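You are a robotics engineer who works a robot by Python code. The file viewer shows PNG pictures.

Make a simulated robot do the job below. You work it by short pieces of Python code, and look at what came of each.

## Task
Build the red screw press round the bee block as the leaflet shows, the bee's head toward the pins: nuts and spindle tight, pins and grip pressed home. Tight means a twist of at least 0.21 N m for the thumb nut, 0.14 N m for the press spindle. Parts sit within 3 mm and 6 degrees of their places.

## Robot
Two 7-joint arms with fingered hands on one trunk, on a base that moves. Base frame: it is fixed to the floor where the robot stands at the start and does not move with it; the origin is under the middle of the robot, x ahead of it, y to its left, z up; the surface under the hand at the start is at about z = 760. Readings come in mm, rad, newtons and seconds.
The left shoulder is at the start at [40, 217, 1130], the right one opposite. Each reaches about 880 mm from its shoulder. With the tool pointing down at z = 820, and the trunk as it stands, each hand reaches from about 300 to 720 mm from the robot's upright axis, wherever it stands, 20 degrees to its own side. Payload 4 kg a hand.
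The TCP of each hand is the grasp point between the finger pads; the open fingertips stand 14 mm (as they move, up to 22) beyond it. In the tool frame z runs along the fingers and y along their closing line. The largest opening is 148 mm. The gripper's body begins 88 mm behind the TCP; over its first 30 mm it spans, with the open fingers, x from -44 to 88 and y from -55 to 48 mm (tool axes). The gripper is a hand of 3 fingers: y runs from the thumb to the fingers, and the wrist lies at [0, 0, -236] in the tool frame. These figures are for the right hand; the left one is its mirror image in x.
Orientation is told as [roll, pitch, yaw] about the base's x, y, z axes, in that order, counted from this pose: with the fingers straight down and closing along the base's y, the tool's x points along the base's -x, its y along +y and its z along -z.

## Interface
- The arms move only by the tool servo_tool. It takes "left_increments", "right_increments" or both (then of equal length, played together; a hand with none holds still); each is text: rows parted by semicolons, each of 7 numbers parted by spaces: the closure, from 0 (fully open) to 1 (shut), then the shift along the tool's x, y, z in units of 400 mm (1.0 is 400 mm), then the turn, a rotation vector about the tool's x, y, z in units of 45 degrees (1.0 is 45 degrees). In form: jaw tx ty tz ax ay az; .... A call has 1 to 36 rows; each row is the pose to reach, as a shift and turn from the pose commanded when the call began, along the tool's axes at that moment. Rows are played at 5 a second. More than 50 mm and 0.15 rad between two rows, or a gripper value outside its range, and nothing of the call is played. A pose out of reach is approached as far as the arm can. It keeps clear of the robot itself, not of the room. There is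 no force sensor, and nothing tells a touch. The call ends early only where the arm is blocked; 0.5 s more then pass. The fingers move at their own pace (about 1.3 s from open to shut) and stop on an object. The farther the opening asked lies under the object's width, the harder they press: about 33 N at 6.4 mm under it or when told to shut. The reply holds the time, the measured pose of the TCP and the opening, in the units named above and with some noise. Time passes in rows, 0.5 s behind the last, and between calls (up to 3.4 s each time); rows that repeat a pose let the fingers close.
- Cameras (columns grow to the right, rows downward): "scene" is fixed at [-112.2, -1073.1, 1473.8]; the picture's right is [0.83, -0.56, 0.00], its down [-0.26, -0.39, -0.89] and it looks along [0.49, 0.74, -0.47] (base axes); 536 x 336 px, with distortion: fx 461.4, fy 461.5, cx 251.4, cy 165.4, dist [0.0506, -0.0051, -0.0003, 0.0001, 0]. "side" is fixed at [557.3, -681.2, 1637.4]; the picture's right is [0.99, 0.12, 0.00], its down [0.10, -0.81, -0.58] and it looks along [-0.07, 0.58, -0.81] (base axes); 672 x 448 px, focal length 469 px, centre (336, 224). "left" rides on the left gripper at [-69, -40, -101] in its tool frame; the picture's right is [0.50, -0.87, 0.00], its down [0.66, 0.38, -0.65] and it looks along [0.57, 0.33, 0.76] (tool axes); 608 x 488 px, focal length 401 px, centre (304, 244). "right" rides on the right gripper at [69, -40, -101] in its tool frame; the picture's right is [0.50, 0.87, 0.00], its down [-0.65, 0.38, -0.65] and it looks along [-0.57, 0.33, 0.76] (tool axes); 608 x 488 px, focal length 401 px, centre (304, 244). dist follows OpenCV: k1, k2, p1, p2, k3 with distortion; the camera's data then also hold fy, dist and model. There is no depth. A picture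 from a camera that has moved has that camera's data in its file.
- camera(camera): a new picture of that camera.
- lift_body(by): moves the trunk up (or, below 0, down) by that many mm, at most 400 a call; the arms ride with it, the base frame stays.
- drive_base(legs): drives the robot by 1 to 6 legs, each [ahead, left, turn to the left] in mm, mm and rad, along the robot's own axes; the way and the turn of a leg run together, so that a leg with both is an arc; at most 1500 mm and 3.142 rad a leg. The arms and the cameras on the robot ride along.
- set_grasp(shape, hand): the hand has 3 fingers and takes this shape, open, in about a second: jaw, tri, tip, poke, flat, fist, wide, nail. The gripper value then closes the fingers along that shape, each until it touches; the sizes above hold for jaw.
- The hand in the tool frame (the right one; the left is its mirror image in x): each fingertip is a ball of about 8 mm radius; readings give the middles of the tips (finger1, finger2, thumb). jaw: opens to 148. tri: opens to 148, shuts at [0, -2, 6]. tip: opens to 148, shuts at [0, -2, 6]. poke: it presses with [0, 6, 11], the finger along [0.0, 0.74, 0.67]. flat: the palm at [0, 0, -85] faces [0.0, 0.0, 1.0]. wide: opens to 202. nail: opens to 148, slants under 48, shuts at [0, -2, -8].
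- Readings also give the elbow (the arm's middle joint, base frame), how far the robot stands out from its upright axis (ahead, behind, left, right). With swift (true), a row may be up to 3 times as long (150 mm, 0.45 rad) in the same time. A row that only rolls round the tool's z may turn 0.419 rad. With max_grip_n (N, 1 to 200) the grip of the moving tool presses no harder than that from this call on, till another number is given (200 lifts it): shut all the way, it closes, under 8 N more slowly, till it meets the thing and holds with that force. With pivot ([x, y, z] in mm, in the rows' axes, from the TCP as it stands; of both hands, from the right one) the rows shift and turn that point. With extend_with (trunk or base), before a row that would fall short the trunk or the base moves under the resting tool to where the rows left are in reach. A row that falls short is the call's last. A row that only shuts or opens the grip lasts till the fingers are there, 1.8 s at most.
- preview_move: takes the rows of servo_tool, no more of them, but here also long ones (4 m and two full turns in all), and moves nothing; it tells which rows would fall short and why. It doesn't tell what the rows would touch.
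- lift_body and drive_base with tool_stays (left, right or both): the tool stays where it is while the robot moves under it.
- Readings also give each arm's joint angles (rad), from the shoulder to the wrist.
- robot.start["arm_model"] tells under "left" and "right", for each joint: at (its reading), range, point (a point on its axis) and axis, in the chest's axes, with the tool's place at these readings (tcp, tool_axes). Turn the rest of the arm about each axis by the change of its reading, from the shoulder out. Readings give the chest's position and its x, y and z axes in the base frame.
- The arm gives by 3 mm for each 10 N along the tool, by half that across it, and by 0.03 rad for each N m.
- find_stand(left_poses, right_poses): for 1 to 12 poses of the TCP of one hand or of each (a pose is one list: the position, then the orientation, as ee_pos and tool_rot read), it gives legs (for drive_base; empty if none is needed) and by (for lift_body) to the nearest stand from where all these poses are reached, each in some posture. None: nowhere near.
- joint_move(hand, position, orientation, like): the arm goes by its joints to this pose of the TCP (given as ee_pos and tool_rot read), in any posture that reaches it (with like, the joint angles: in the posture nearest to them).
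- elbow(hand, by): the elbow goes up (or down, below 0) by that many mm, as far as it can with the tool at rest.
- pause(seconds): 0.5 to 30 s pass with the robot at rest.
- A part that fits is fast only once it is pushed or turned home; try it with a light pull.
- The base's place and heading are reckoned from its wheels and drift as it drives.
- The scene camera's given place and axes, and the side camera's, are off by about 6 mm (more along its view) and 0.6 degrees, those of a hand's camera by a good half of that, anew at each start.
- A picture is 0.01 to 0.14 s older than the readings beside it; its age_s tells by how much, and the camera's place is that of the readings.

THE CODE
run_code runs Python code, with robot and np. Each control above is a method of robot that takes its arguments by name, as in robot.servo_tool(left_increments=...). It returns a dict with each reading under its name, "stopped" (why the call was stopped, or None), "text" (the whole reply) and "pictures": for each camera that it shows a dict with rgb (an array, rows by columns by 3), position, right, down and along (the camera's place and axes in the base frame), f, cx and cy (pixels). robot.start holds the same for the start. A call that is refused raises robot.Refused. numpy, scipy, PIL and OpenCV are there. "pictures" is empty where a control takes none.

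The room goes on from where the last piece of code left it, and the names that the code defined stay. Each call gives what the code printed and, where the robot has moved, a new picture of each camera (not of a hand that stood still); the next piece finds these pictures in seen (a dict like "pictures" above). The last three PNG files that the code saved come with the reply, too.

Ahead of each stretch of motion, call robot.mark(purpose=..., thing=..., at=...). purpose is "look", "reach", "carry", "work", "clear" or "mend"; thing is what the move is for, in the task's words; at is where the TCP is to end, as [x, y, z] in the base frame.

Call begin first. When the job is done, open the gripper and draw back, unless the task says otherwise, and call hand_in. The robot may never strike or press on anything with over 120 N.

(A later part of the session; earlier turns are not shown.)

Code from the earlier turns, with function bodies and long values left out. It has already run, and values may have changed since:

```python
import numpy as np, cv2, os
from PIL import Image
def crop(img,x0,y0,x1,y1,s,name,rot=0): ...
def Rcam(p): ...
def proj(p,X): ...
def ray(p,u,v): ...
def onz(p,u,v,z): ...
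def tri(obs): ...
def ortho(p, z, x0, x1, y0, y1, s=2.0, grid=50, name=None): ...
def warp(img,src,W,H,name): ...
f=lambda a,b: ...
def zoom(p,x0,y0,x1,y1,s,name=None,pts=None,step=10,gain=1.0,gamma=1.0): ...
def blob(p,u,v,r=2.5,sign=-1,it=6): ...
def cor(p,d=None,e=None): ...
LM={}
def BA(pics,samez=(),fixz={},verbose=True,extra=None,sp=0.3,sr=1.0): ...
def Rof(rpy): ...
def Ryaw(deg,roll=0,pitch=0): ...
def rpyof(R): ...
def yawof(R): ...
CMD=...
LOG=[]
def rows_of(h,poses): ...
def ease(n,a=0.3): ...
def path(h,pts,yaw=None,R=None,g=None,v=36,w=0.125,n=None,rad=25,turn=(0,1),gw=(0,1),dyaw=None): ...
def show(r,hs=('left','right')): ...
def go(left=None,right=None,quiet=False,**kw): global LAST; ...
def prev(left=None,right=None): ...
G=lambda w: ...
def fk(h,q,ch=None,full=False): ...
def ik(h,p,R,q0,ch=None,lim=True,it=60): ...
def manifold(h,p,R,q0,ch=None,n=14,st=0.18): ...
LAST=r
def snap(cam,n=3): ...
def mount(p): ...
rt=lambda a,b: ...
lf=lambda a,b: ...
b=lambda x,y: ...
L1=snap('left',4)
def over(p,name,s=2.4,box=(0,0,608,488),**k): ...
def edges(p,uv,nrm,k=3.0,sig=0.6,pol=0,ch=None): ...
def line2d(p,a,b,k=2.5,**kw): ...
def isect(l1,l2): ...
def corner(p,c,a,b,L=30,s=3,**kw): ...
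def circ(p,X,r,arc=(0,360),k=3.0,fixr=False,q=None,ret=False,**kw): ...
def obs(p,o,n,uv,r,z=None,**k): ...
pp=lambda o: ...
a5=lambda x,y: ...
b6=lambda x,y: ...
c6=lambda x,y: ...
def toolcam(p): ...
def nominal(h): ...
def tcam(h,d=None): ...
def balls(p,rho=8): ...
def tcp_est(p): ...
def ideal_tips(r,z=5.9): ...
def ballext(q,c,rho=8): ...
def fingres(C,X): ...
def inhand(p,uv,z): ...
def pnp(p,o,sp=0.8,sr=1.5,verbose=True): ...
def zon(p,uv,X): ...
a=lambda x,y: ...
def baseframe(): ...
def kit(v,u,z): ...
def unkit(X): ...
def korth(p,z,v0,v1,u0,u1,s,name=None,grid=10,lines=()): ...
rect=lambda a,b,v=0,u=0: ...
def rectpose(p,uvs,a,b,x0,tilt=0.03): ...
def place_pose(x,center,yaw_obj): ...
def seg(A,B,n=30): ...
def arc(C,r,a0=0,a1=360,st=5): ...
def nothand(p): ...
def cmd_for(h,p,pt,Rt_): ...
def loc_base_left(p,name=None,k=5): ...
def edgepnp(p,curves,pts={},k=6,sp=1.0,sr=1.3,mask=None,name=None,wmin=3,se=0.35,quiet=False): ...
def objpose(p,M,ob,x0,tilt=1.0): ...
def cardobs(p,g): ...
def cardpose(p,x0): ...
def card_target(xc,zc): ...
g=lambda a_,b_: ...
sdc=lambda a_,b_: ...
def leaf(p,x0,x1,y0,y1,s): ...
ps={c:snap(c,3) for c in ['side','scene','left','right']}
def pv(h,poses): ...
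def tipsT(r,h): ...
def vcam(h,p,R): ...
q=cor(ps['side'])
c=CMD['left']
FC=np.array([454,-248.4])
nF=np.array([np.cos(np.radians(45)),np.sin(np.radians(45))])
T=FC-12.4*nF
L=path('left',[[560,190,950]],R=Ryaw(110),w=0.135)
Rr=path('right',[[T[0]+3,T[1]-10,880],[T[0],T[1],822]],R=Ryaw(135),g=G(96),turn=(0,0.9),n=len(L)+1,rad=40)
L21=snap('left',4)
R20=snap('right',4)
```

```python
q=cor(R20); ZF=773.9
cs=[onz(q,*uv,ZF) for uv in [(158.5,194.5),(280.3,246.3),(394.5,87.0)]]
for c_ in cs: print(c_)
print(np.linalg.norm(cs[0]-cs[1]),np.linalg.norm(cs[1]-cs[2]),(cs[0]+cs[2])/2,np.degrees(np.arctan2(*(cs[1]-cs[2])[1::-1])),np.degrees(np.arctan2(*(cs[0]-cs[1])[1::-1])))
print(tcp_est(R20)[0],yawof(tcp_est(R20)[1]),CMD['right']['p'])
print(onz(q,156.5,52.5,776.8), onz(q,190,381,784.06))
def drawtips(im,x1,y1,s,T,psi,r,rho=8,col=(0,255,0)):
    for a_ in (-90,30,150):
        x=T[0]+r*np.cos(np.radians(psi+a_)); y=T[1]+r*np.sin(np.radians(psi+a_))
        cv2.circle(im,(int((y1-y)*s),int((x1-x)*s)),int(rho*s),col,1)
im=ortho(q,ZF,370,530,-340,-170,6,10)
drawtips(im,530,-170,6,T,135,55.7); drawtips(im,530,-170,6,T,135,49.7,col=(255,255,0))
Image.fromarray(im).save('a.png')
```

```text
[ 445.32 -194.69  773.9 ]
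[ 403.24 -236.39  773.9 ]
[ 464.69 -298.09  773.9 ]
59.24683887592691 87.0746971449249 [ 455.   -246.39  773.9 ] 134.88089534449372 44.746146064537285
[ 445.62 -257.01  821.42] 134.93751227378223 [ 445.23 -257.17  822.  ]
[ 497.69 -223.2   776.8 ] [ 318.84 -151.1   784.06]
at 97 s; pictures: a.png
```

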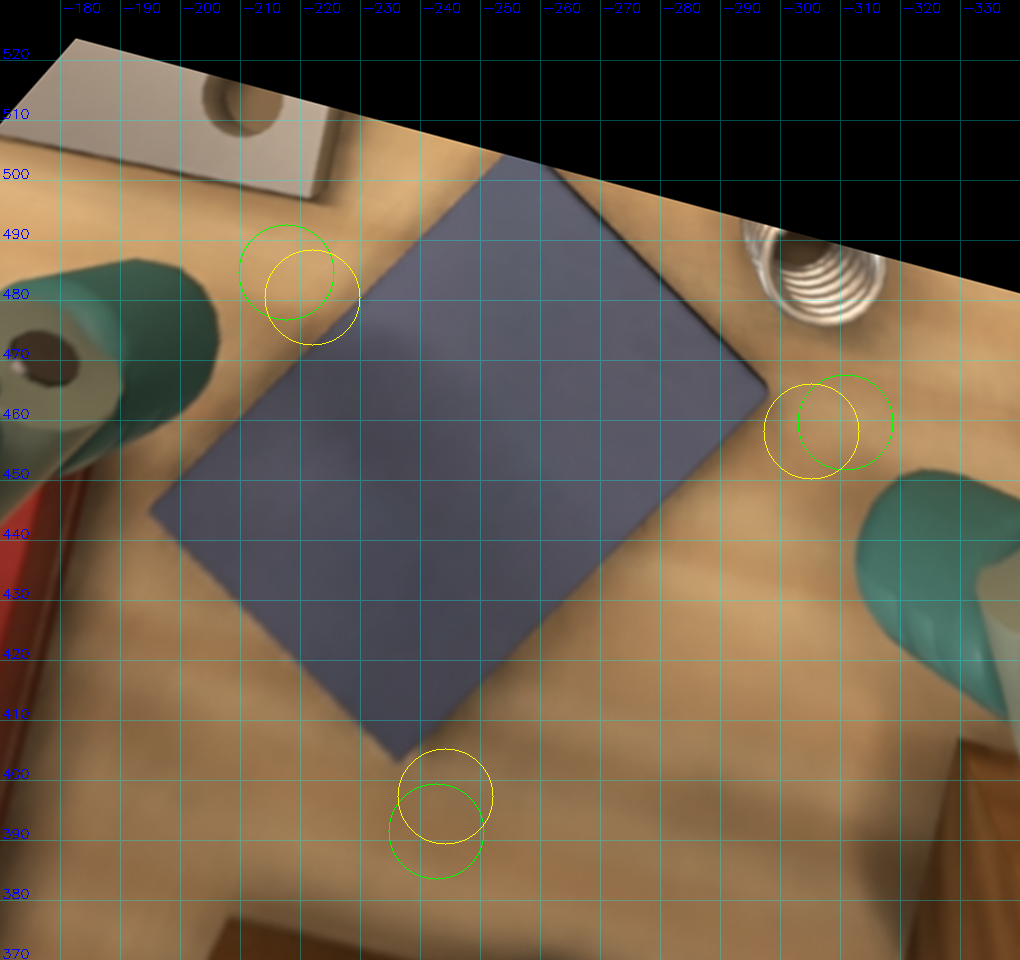

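```python
T=np.array([444.8,-256.4])
P=path('right',[[T[0],T[1],800],[T[0],T[1],781.8]],v=14)
P+=[P[-1],(P[-1][0],P[-1][1],1.0)]
r=go(right=P,max_grip_n=6); print(tipsT(r,'right'))
R21=snap('right',4); zoom(R21,0,0,608,488,2,'a.png',balls(R21),step=20)
```

```text
right pos [ 445.4 -255.9  783.1] err [0.6 0.5 1.3] yaw 135.0 rot err mrad [-2.83  4.24  0.81] width 81.6 tips [[44.0, 24.6, 5.2], [-44.2, 24.6, 5.8], [0.1, -47.3, 5.9]] q [1.606, 0.85, -1.993, 1.943, -2.105, 1.417, -0.077]
(array([50.4, 50.6, 47.3]), array([ 29., 151., -90.]), array([5.2, 5.8, 5.9]))
at 99 s; pictures: scene, right, side, a.png
```

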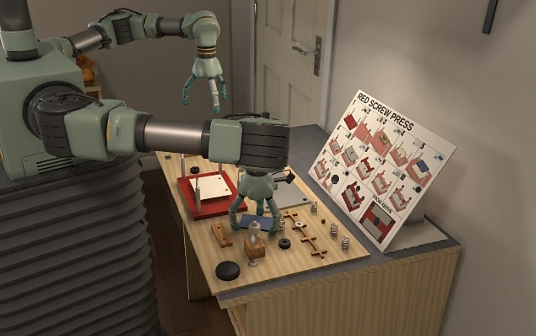

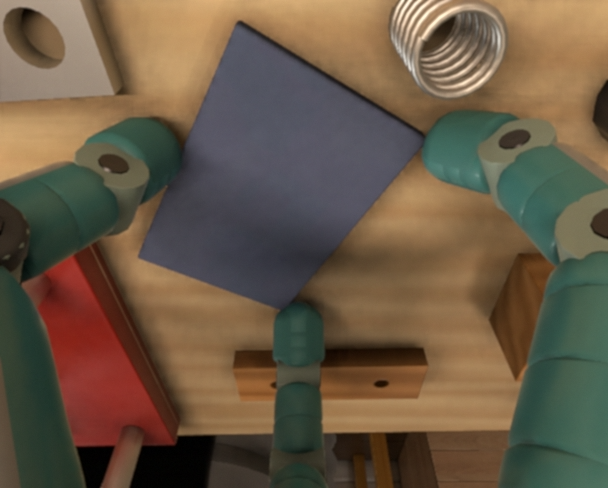

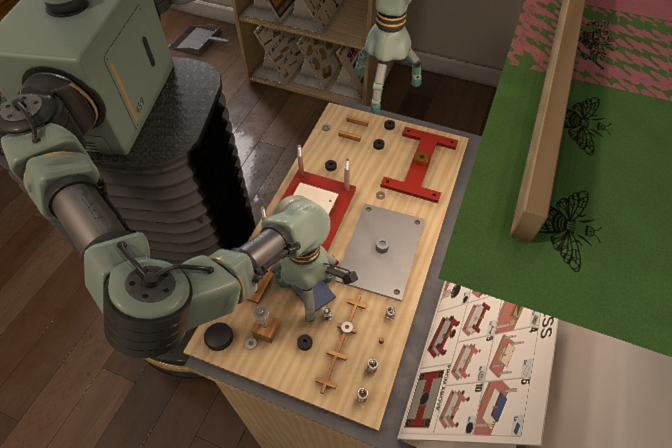

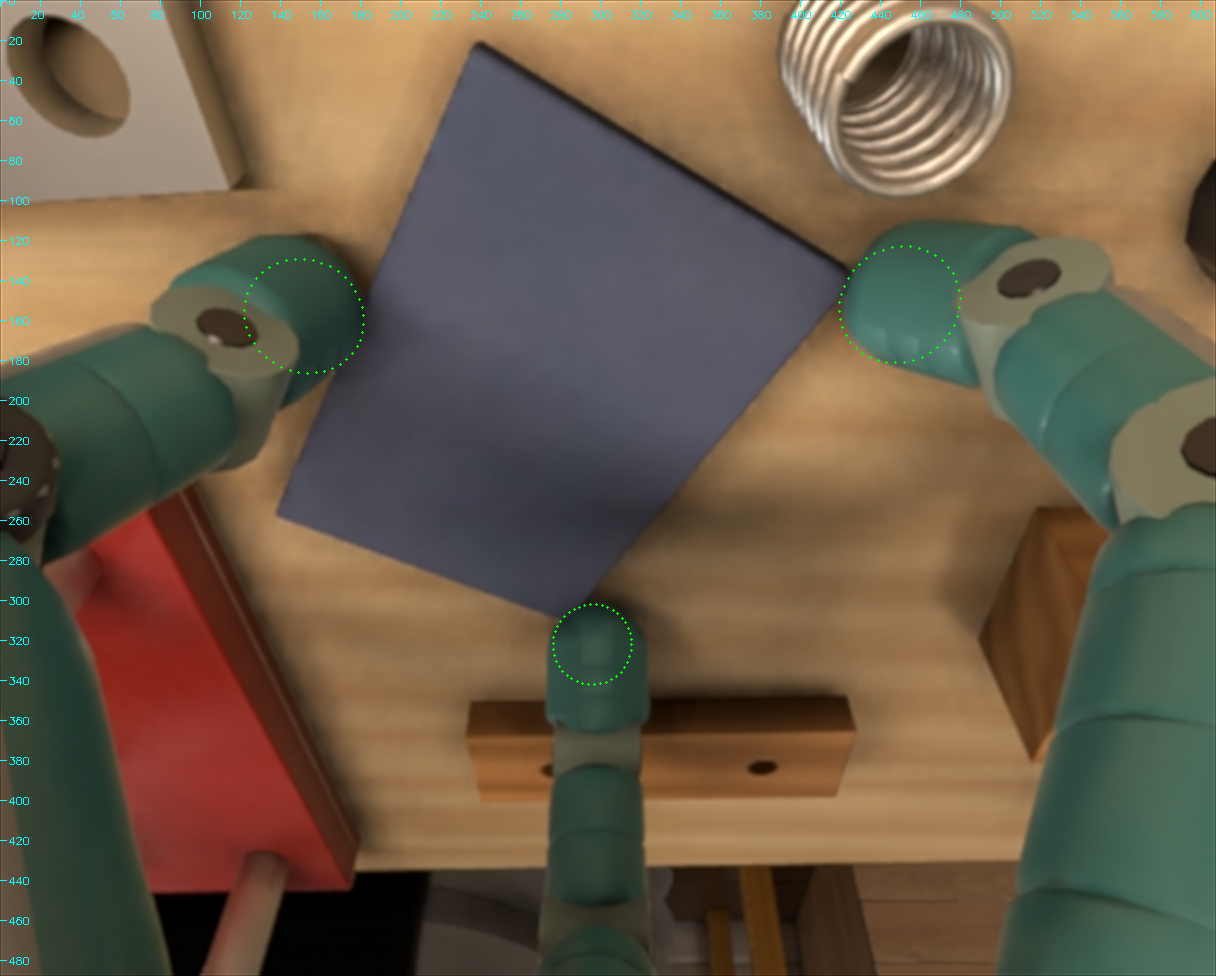

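```python
robot.mark(purpose='carry',thing='felt',at=np.round(kit(-20.4,0,815)).tolist())
P=path('right',[[T[0],T[1],808]],v=9)
r=go(right=P,max_grip_n=6); print(tipsT(r,'right'))
R22=snap('right',4); zoom(R22,0,0,608,488,2,'a.png',balls(R22),step=20)
```

```text
right pos [ 446.8 -255.7  808. ] err [2.  0.7 0. ] yaw 135.0 rot err mrad [-0.    4.24  0.81] width 75.0 tips [[43.7, 24.1, 5.9], [-28.8, 17.2, 6.6], [-0.3, -49.3, 6.7]] q [1.656, 0.862, -1.981, 1.969, -2.077, 1.461, -0.098]
(array([49.9, 33.5, 49.3]), array([ 29., 149., -90.]), array([5.9, 6.6, 6.7]))
at 101 s; pictures: scene, right, side, a.png
```

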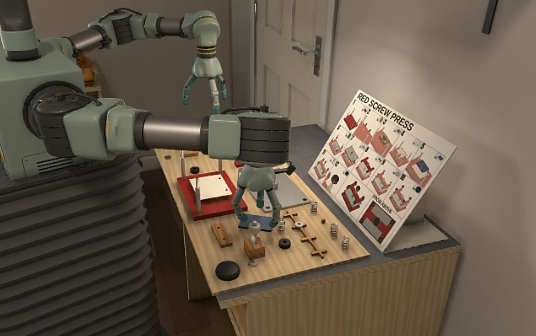

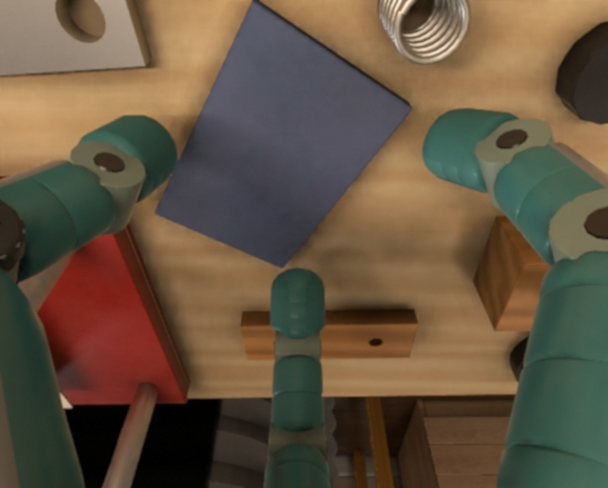

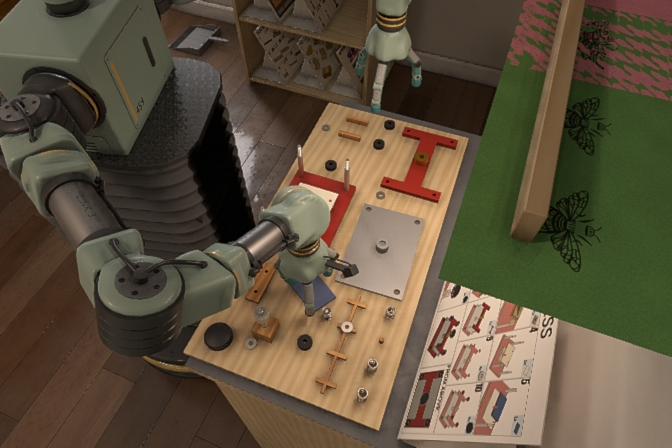

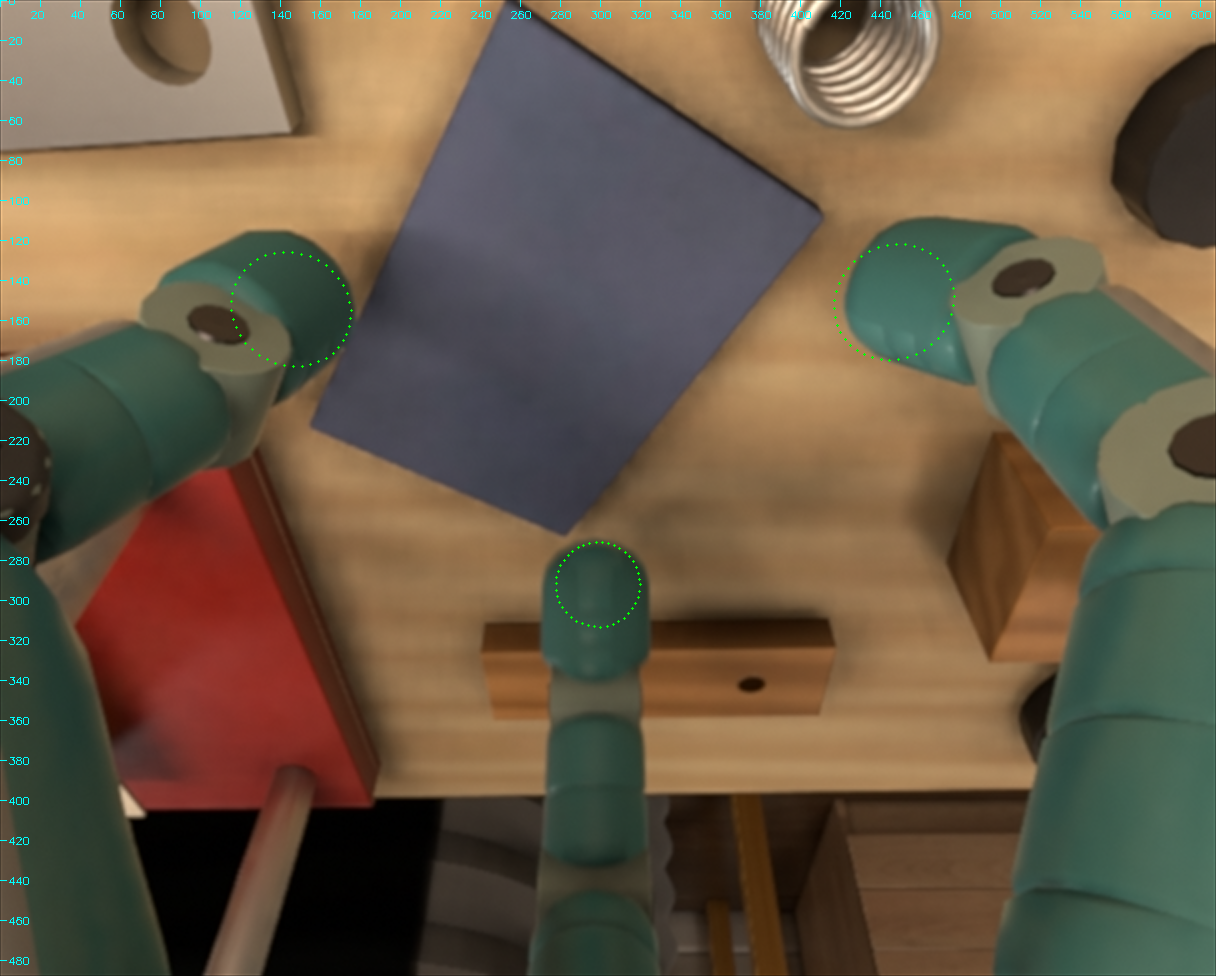

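```python
q=cor(R22)
cs=[onz(q,*uv,ZF) for uv in [(155,212.5),(283,267.5),(411.5,107),(253,0)]]
for c_ in cs: print(c_)
print([np.linalg.norm(cs[i]-cs[(i+1)%4]) for i in range(4)],np.mean(cs,0))
q=cor(R21)
cs=[onz(q,*uv,ZF) for uv in [(138,257),(283,311),(426,136),(238.5,22)]]
for c_ in cs: print(c_)
print([np.linalg.norm(cs[i]-cs[(i+1)%4]) for i in range(4)],np.mean(cs,0))
print(tcp_est(R21)[0],tcp_est(R22)[0])
sd=snap('side',4); sc=snap('scene',4)
zoom(sd,260,240,370,350,9,'a.png'); zoom(sc,215,180,305,250,12,'b.png')
r=robot.camera(camera='right'); print(r['text'])
```

```text
[ 445.61 -198.19  773.9 ]
[ 402.31 -239.14  773.9 ]
[ 462.72 -302.47  773.9 ]
[ 505.76 -261.82  773.9 ]
[np.float64(59.59354659494427), np.float64(87.52482982794822), np.float64(59.202157573247284), np.float64(87.56237270147955)] [ 454.1  -250.41  773.9 ]
[ 443.3  -198.26  773.9 ]
[ 400.77 -239.8   773.9 ]
[ 463.8  -301.53  773.9 ]
[ 504.9  -260.48  773.9 ]
[np.float64(59.453338256826875), np.float64(88.22841944835709), np.float64(58.08188369749528), np.float64(87.55006332906952)] [ 453.19 -250.02  773.9 ]
[ 445.51 -258.17  783.23] [ 446.41 -258.33  808.24]
taken
at 104 s; pictures: a.png, b.png
```

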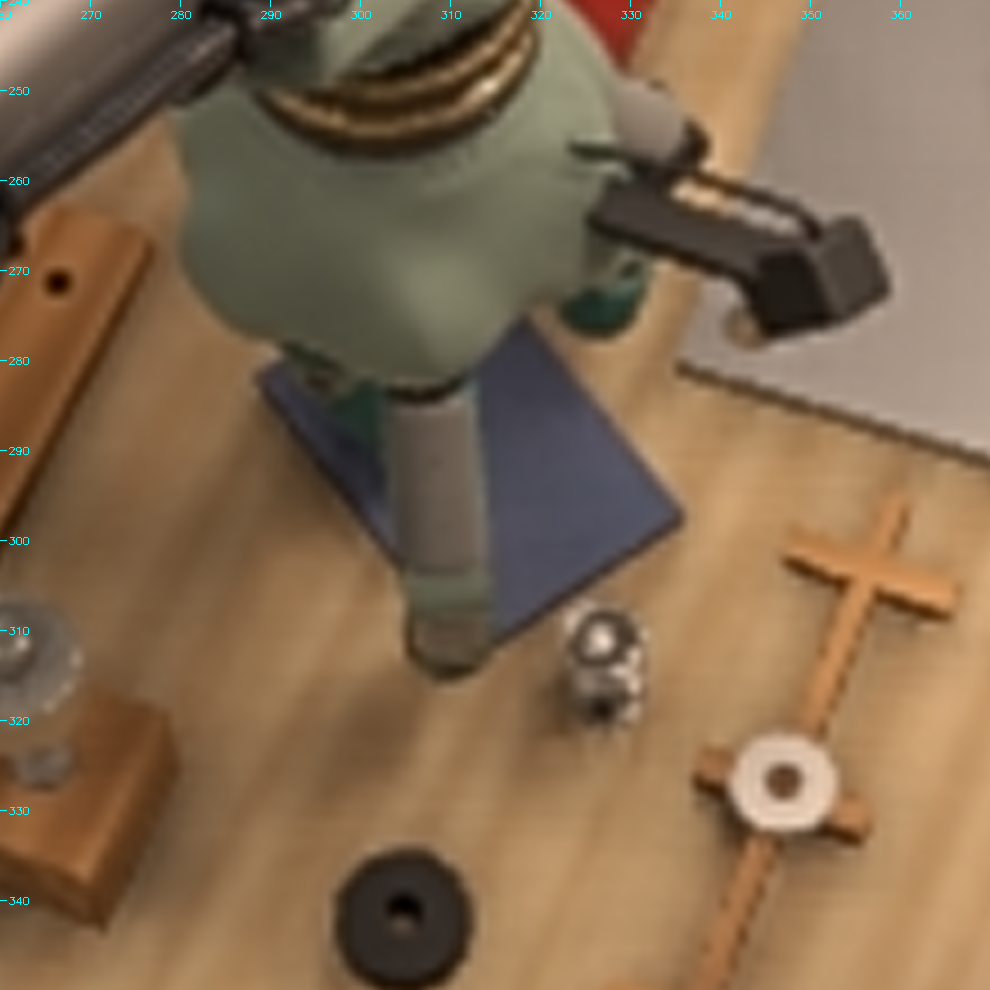

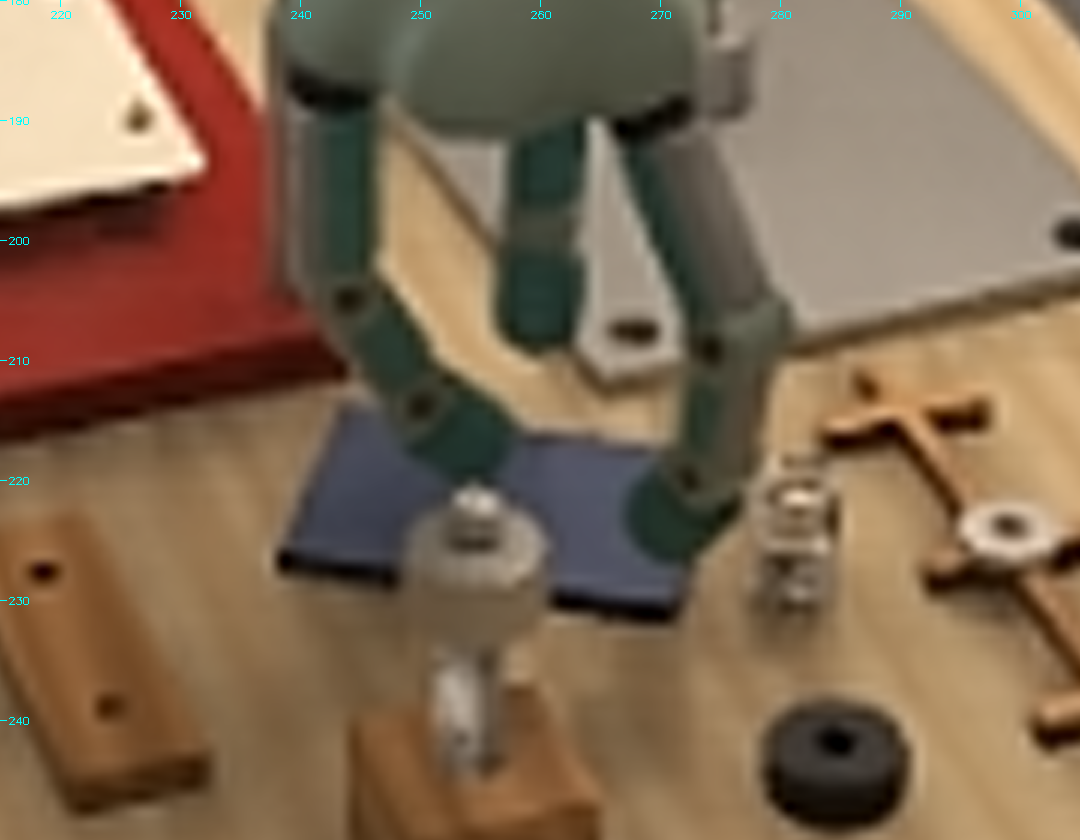

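```python
R23=snap('right',4); zoom(R23,0,0,608,488,2,'a.png',balls(R23),step=20)
print(robot.start['text'])
```

```text
clock: 0.0
left_ee_pos: [451.5, 28.6, 1087.6]
left_tool_rot: [0.0, 0.002, 0.0]
left_grip_width: 147.8
left_shape: jaw
left_fingertips: [[-71.8, 40.9, 5.9], [71.4, 40.8, 5.8], [-0.3, -81.9, 5.0]]
left_joint angles: [2.021, 0.291, -1.573, 1.63, -1.824, 2.053, -0.901]
left_elbow: [363.3, 288.8, 1285.2]
right_ee_pos: [383.0, -355.0, 1155.1]
right_tool_rot: [0.001, 0.0, -0.002]
right_grip_width: 148.1
right_shape: jaw
right_fingertips: [[71.9, 41.2, 6.2], [-70.6, 40.9, 5.7], [0.5, -82.3, 6.3]]
right_joint angles: [-0.201, 2.37, 0.433, 1.81, -1.354, 1.817, 1.478]
right_elbow: [120.6, -462.5, 1389.1]
trunk travel left (down, up): [-300.0, 206.0]
robot x, y, heading: [-1.6, -2.5, 0.006]
stands out: [546.0, 276.0, 349.0, 544.0]
chest position: [5.7, -1.8, 1127.8]
chest axes: [[1.0, 0.0, -0.0039], [0.0, 1.0, 0.0013], [0.0039, -0.0013, 1.0]]
at 105 s; pictures: a.png
```

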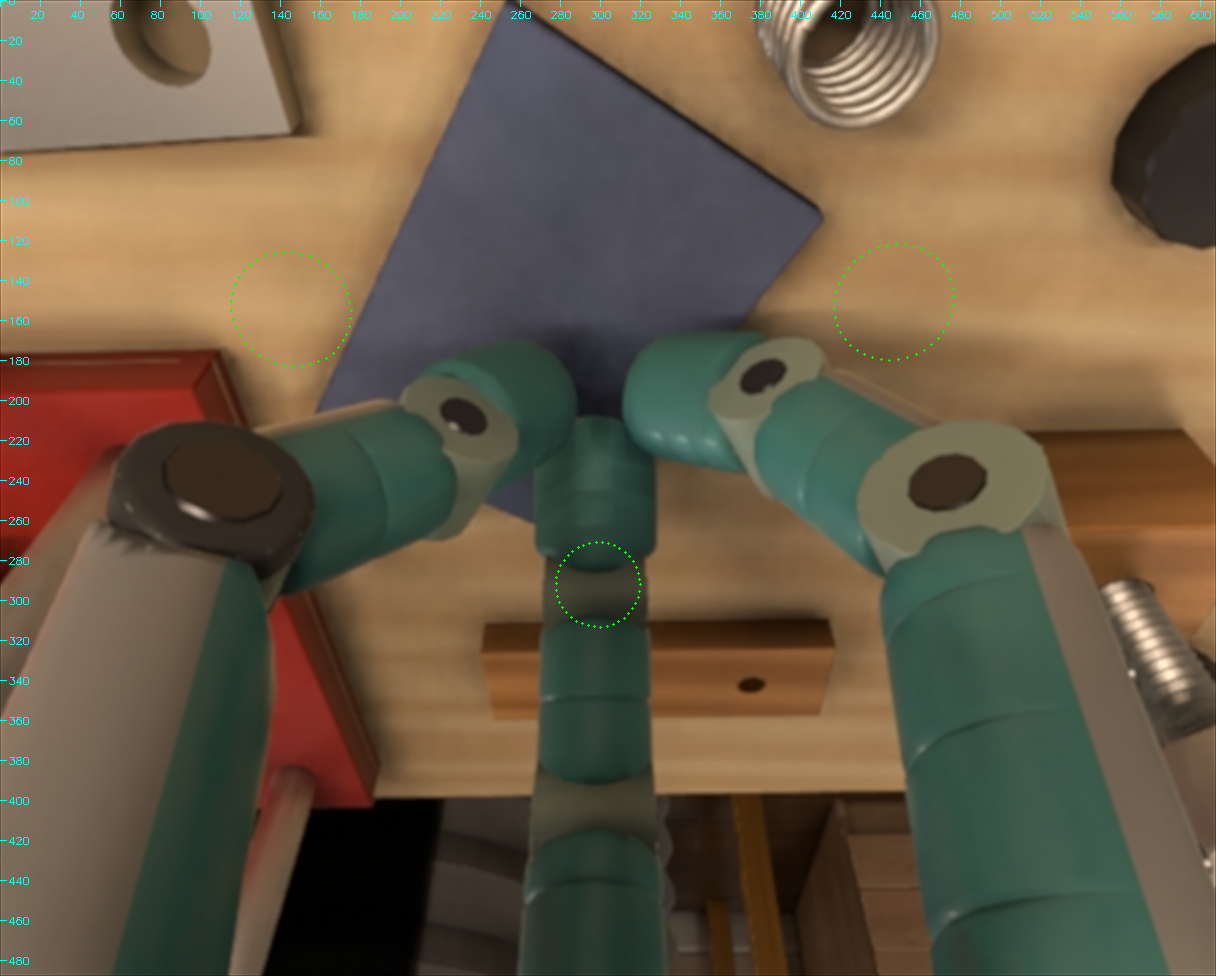

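```python
T=np.array([444.8-1.0,-256.4-0.4])
robot.mark(purpose='mend',thing='felt',at=[444,-257,780])
c=CMD['right']; P=[(c['p'],c['R'],G(94))]; CMD['right']=dict(c,g=G(94))
P+=path('right',[[T[0],T[1],795],[T[0],T[1],779.6]],R=Ryaw(133.5),v=10,turn=(0,0.5)); CMD['right']=c
r=go(right=P,max_grip_n=6); print(tipsT(r,'right'))
R24=snap('right',4); zoom(R24,0,0,608,488,2,'a.png',balls(R24),step=20); print(tcp_est(R24)[0])
```

```text
right pos [ 444.2 -257.2  783.5] err [ 0.4 -0.4  3.9] yaw 133.4 rot err mrad [-5.58  2.98 -2.02] width 92.6 tips [[47.3, 28.0, 6.2], [-47.4, 27.3, 6.3], [0.2, -54.3, 6.0]] q [1.599, 0.853, -1.984, 1.946, -2.115, 1.424, -0.051]
(array([55. , 54.7, 54.3]), array([ 31., 150., -90.]), array([6.2, 6.3, 6. ]))
[ 443.68 -258.36  783.36]
at 107 s; pictures: scene, right, side, a.png
```

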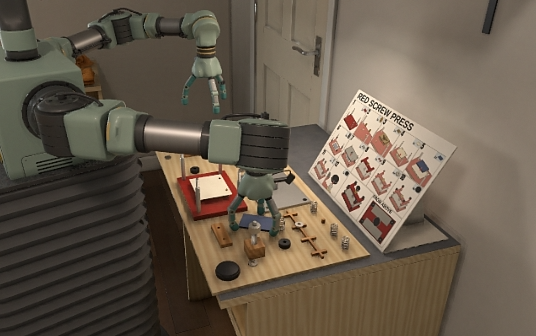

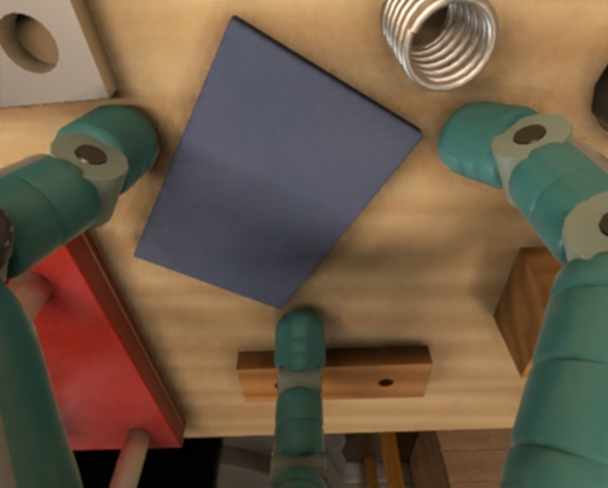

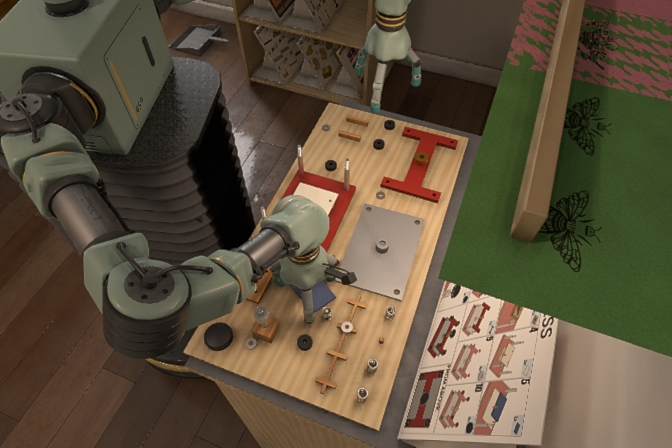

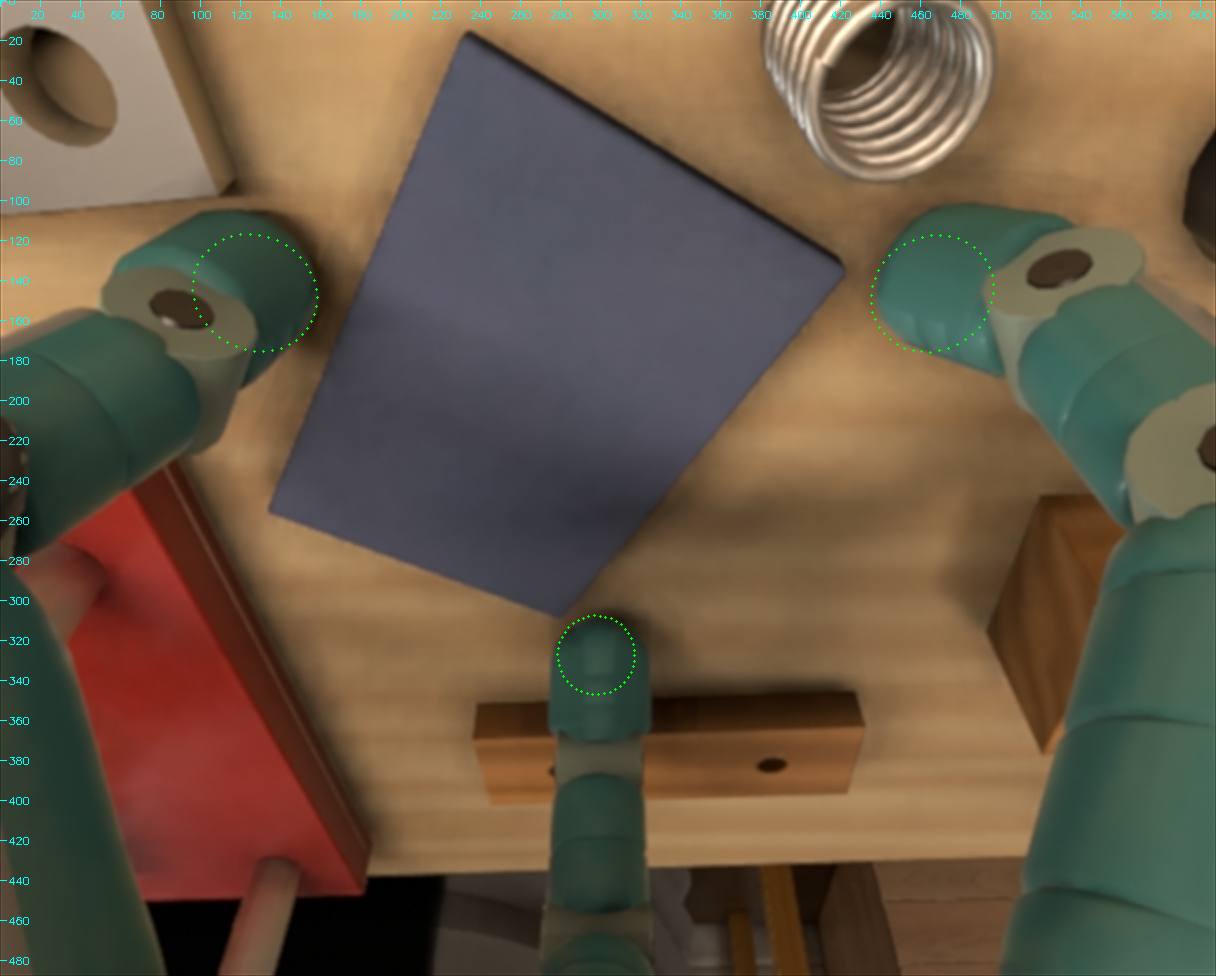

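```python
def feltlines(p,cs,fr=((0.1,0.9),)*4):
    Ls=[]
    for i in range(4):
        a_=np.array(cs[i],float);b_=np.array(cs[(i+1)%4],float); f0,f1=fr[i]
        Ls.append(line2d(p,a_+(b_-a_)*f0,a_+(b_-a_)*f1,k=2.0))
    return [isect(Ls[i-1],Ls[i]) for i in range(4)]
U={}
U['R20']=feltlines(R20,[(158.5,194.5),(280.3,246.3),(394.5,87.0),(243,-12)],((.1,.9),(.1,.9),(.1,.7),(.15,.9)))
U['R23']=feltlines(R22,[(155,212.5),(283,267.5),(411.5,107),(253,0)],((.1,.9),(.1,.9),(.1,.9),(.1,.6)))
U['R24']=feltlines(R24,[(134,255),(282,309),(423,135),(233,16)])
for n,p in (('R20',R20),('R23',R22),('R24',R24)):
    q=cor(p); cs=[onz(q,*uv,ZF) for uv in U[n]]
    print(n,np.round(U[n],1).tolist(),q['position'][2],np.round([np.linalg.norm(cs[i]-cs[(i+1)%4]) for i in range(4)],2))
zoom(R24,380,80,580,260,6,'a.png',balls(R24)); zoom(R24,210,0,330,90,10,'b.png')
t=tcam('right')
def onfinger(u,v,ang,off):
    d=ray(t,u,v); e=np.array([np.cos(np.radians(ang)),np.sin(np.radians(ang)),0]); n=np.array([-e[1],e[0],0]); n*=np.sign(n@t['position'])
    s=(off-n@t['position'])/(n@d); X=t['position']+s*d; return round(X@e,1),round(X[2],1)
for off in (8,9,10): print(off,onfinger(529.5,134.5,30,off),onfinger(91,154,-90,off))
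```

```text
R20 [[157.8, 195.4], [281.0, 247.5], [395.8, 88.4], [244.0, -15.8]] 918.3644059939044 [59.98 87.4  60.01 89.14]
R23 [[153.6, 213.3], [283.2, 268.9], [413.6, 108.6], [252.5, -0.2]] 905.2153834109749 [60.47 88.2  60.32 88.24]
R24 [[132.9, 255.9], [280.9, 309.9], [425.0, 135.6], [230.8, 17.2]] 880.5732319875905 [60.1  87.96 59.86 87.94]
8 (np.float64(65.9), np.float64(-12.8)) (np.float64(58.1), np.float64(-14.3))
9 (np.float64(65.6), np.float64(-14.2)) (np.float64(57.8), np.float64(-15.6))
10 (np.float64(65.2), np.float64(-15.6)) (np.float64(57.4), np.float64(-16.9))
at 107 s; pictures: a.png, b.png
```

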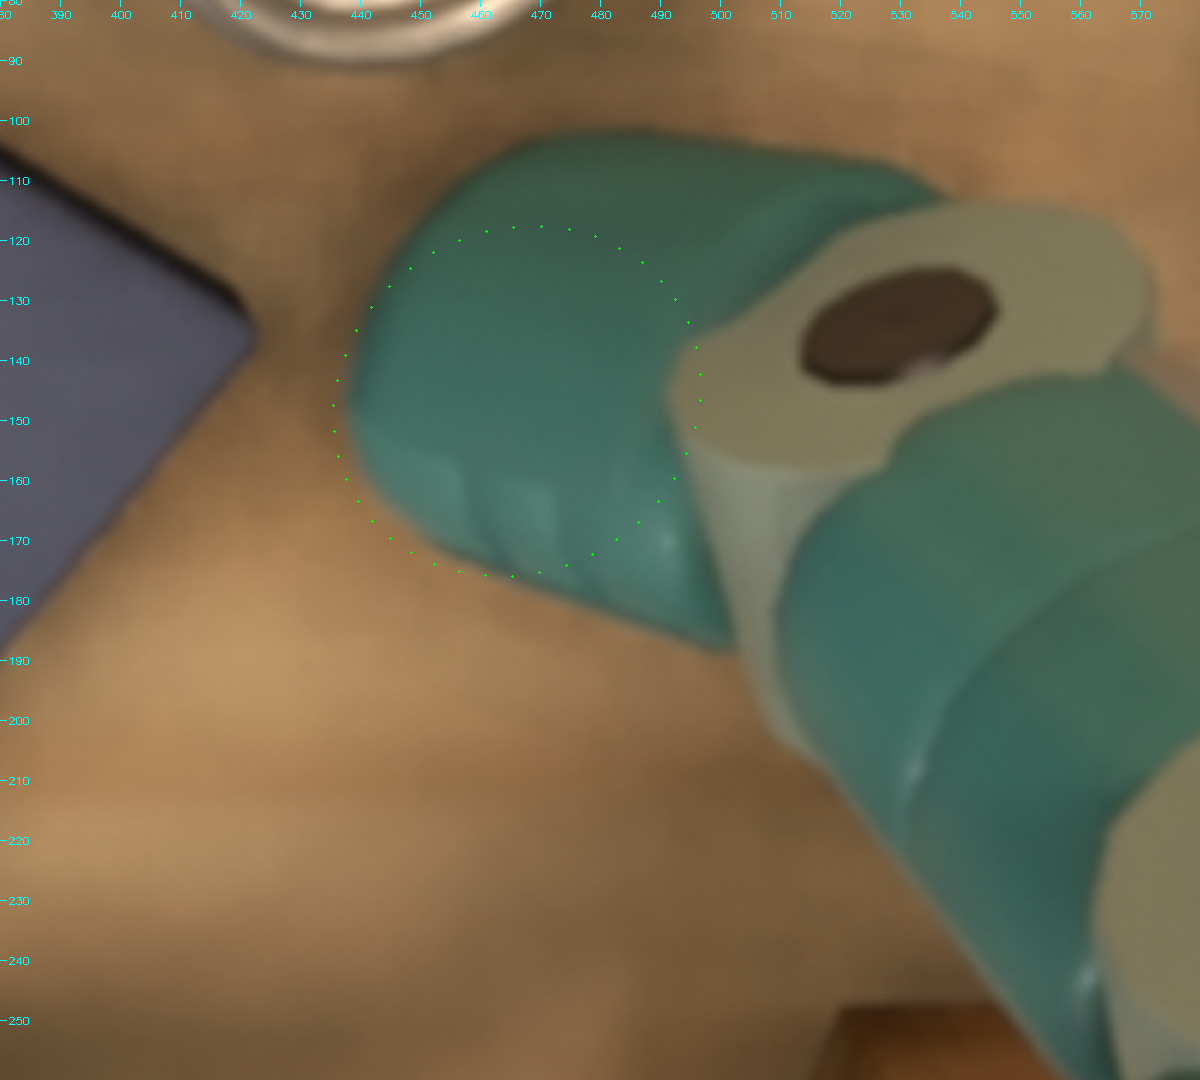

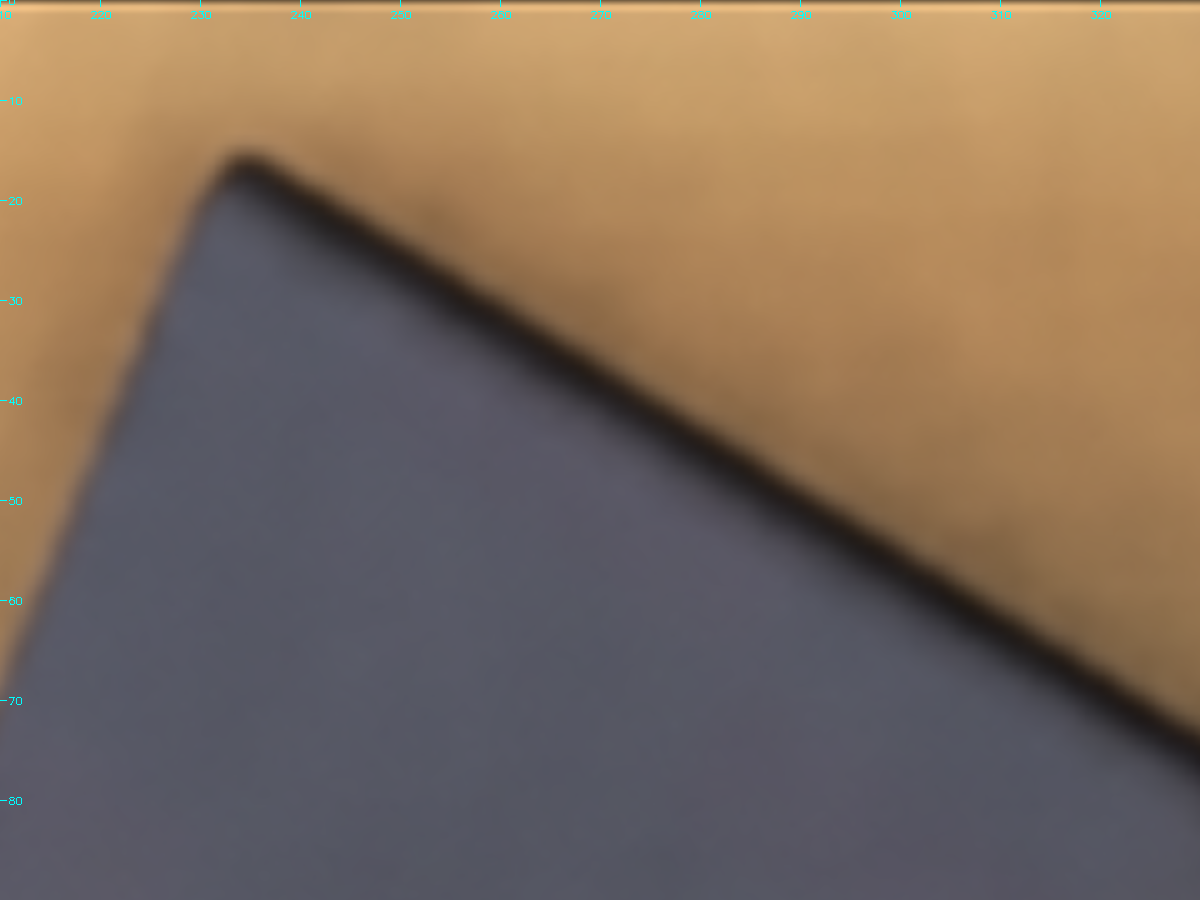

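```python
for i in range(27,35):
    r_,c=LOG[i]; h='left'
    print(i,r_['clock'],np.round(c[h]['p'],1),r_['left_ee_pos'],'wcmd %.1f'%((1-c[h]['g'])*148),'w',r_[h+'_grip_width'],*tipsT(r_,h))
ims=[]
for n in ['L10','L11','L12','L13','L14','L15','L16','L17']:
    p=globals()[n]; im=np.ascontiguousarray(np.asarray(p['rgb']).clip(0,255).astype(np.uint8)); cv2.putText(im,n+' %s w%.0f'%(np.round(p['cmd']['p']),(1-p['cmd']['g'])*148),(10,470),0,0.6,(0,255,0),2); ims.append(im)
Image.fromarray(np.vstack([np.hstack(ims[:2]),np.hstack(ims[2:4])])).save('a.png')
Image.fromarray(np.vstack([np.hstack(ims[4:6]),np.hstack(ims[6:8])])).save('b.png')
ims=[]
for n in ['L4','L5','L6','L7']:
    p=globals()[n]; im=np.ascontiguousarray(np.asarray(p['rgb']).clip(0,255).astype(np.uint8)); cv2.putText(im,n+' %s w%.0f'%(np.round(p['cmd']['p']),(1-p['cmd']['g'])*148),(10,470),0,0.6,(0,255,0),2); ims.append(im)
Image.fromarray(np.vstack([np.hstack(ims[:2]),np.hstack(ims[2:4])])).save('c.png')
```

```text
27 66.5 [484.4 227.4 786.9] [483.2, 226.9, 788.1] wcmd 130.0 w 128.0 [72.7 74.  73.6] [150.  29. -90.] [5.6 5.9 5.3]
28 68.5 [485.4 227.2 787.2] [484.5, 226.4, 788.3] wcmd 0.0 w 91.4 [50.4 51.4 55. ] [151.  29. -90.] [6.4 5.4 5.9]
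29 71.5 [485.4 227.2 787.2] [484.5, 226.4, 788.3] wcmd 128.0 w 125.6 [71.4 71.8 73.1] [150.  30. -90.] [5.8 5.6 5.2]
30 73.7 [487.4 237.9 787.8] [485.4, 236.6, 787.8] wcmd 110.0 w 105.9 [59.9 59.6 62.5] [150.  30. -91.] [6.1 6.4 6.4]
31 75.4 [487.4 237.9 817.8] [485.4, 237.1, 820.2] wcmd 110.0 w 109.9 [62.6 62.9 63.7] [150.  30. -90.] [6.3 5.7 6.1]
32 77.0 [487.4 237.9 786.3] [485.9, 236.9, 786.7] wcmd 110.0 w 109.9 [62.6 62.9 63.7] [150.  30. -90.] [6.3 5.7 6.1]
33 78.2 [487.4 237.9 786.3] [485.9, 237.0, 786.6] wcmd 0.0 w 93.7 [52.9 53.3 54.7] [151.  30. -90.] [6.5 6.3 6.1]
34 79.5 [487.4 237.9 801.3] [485.9, 238.3, 802.3] wcmd 0.0 w 90.1 [51.9 51.7 54.2] [150.  31. -90.] [6.1 5.4 5.5]
at 107 s; pictures: a.png, b.png, c.png
```

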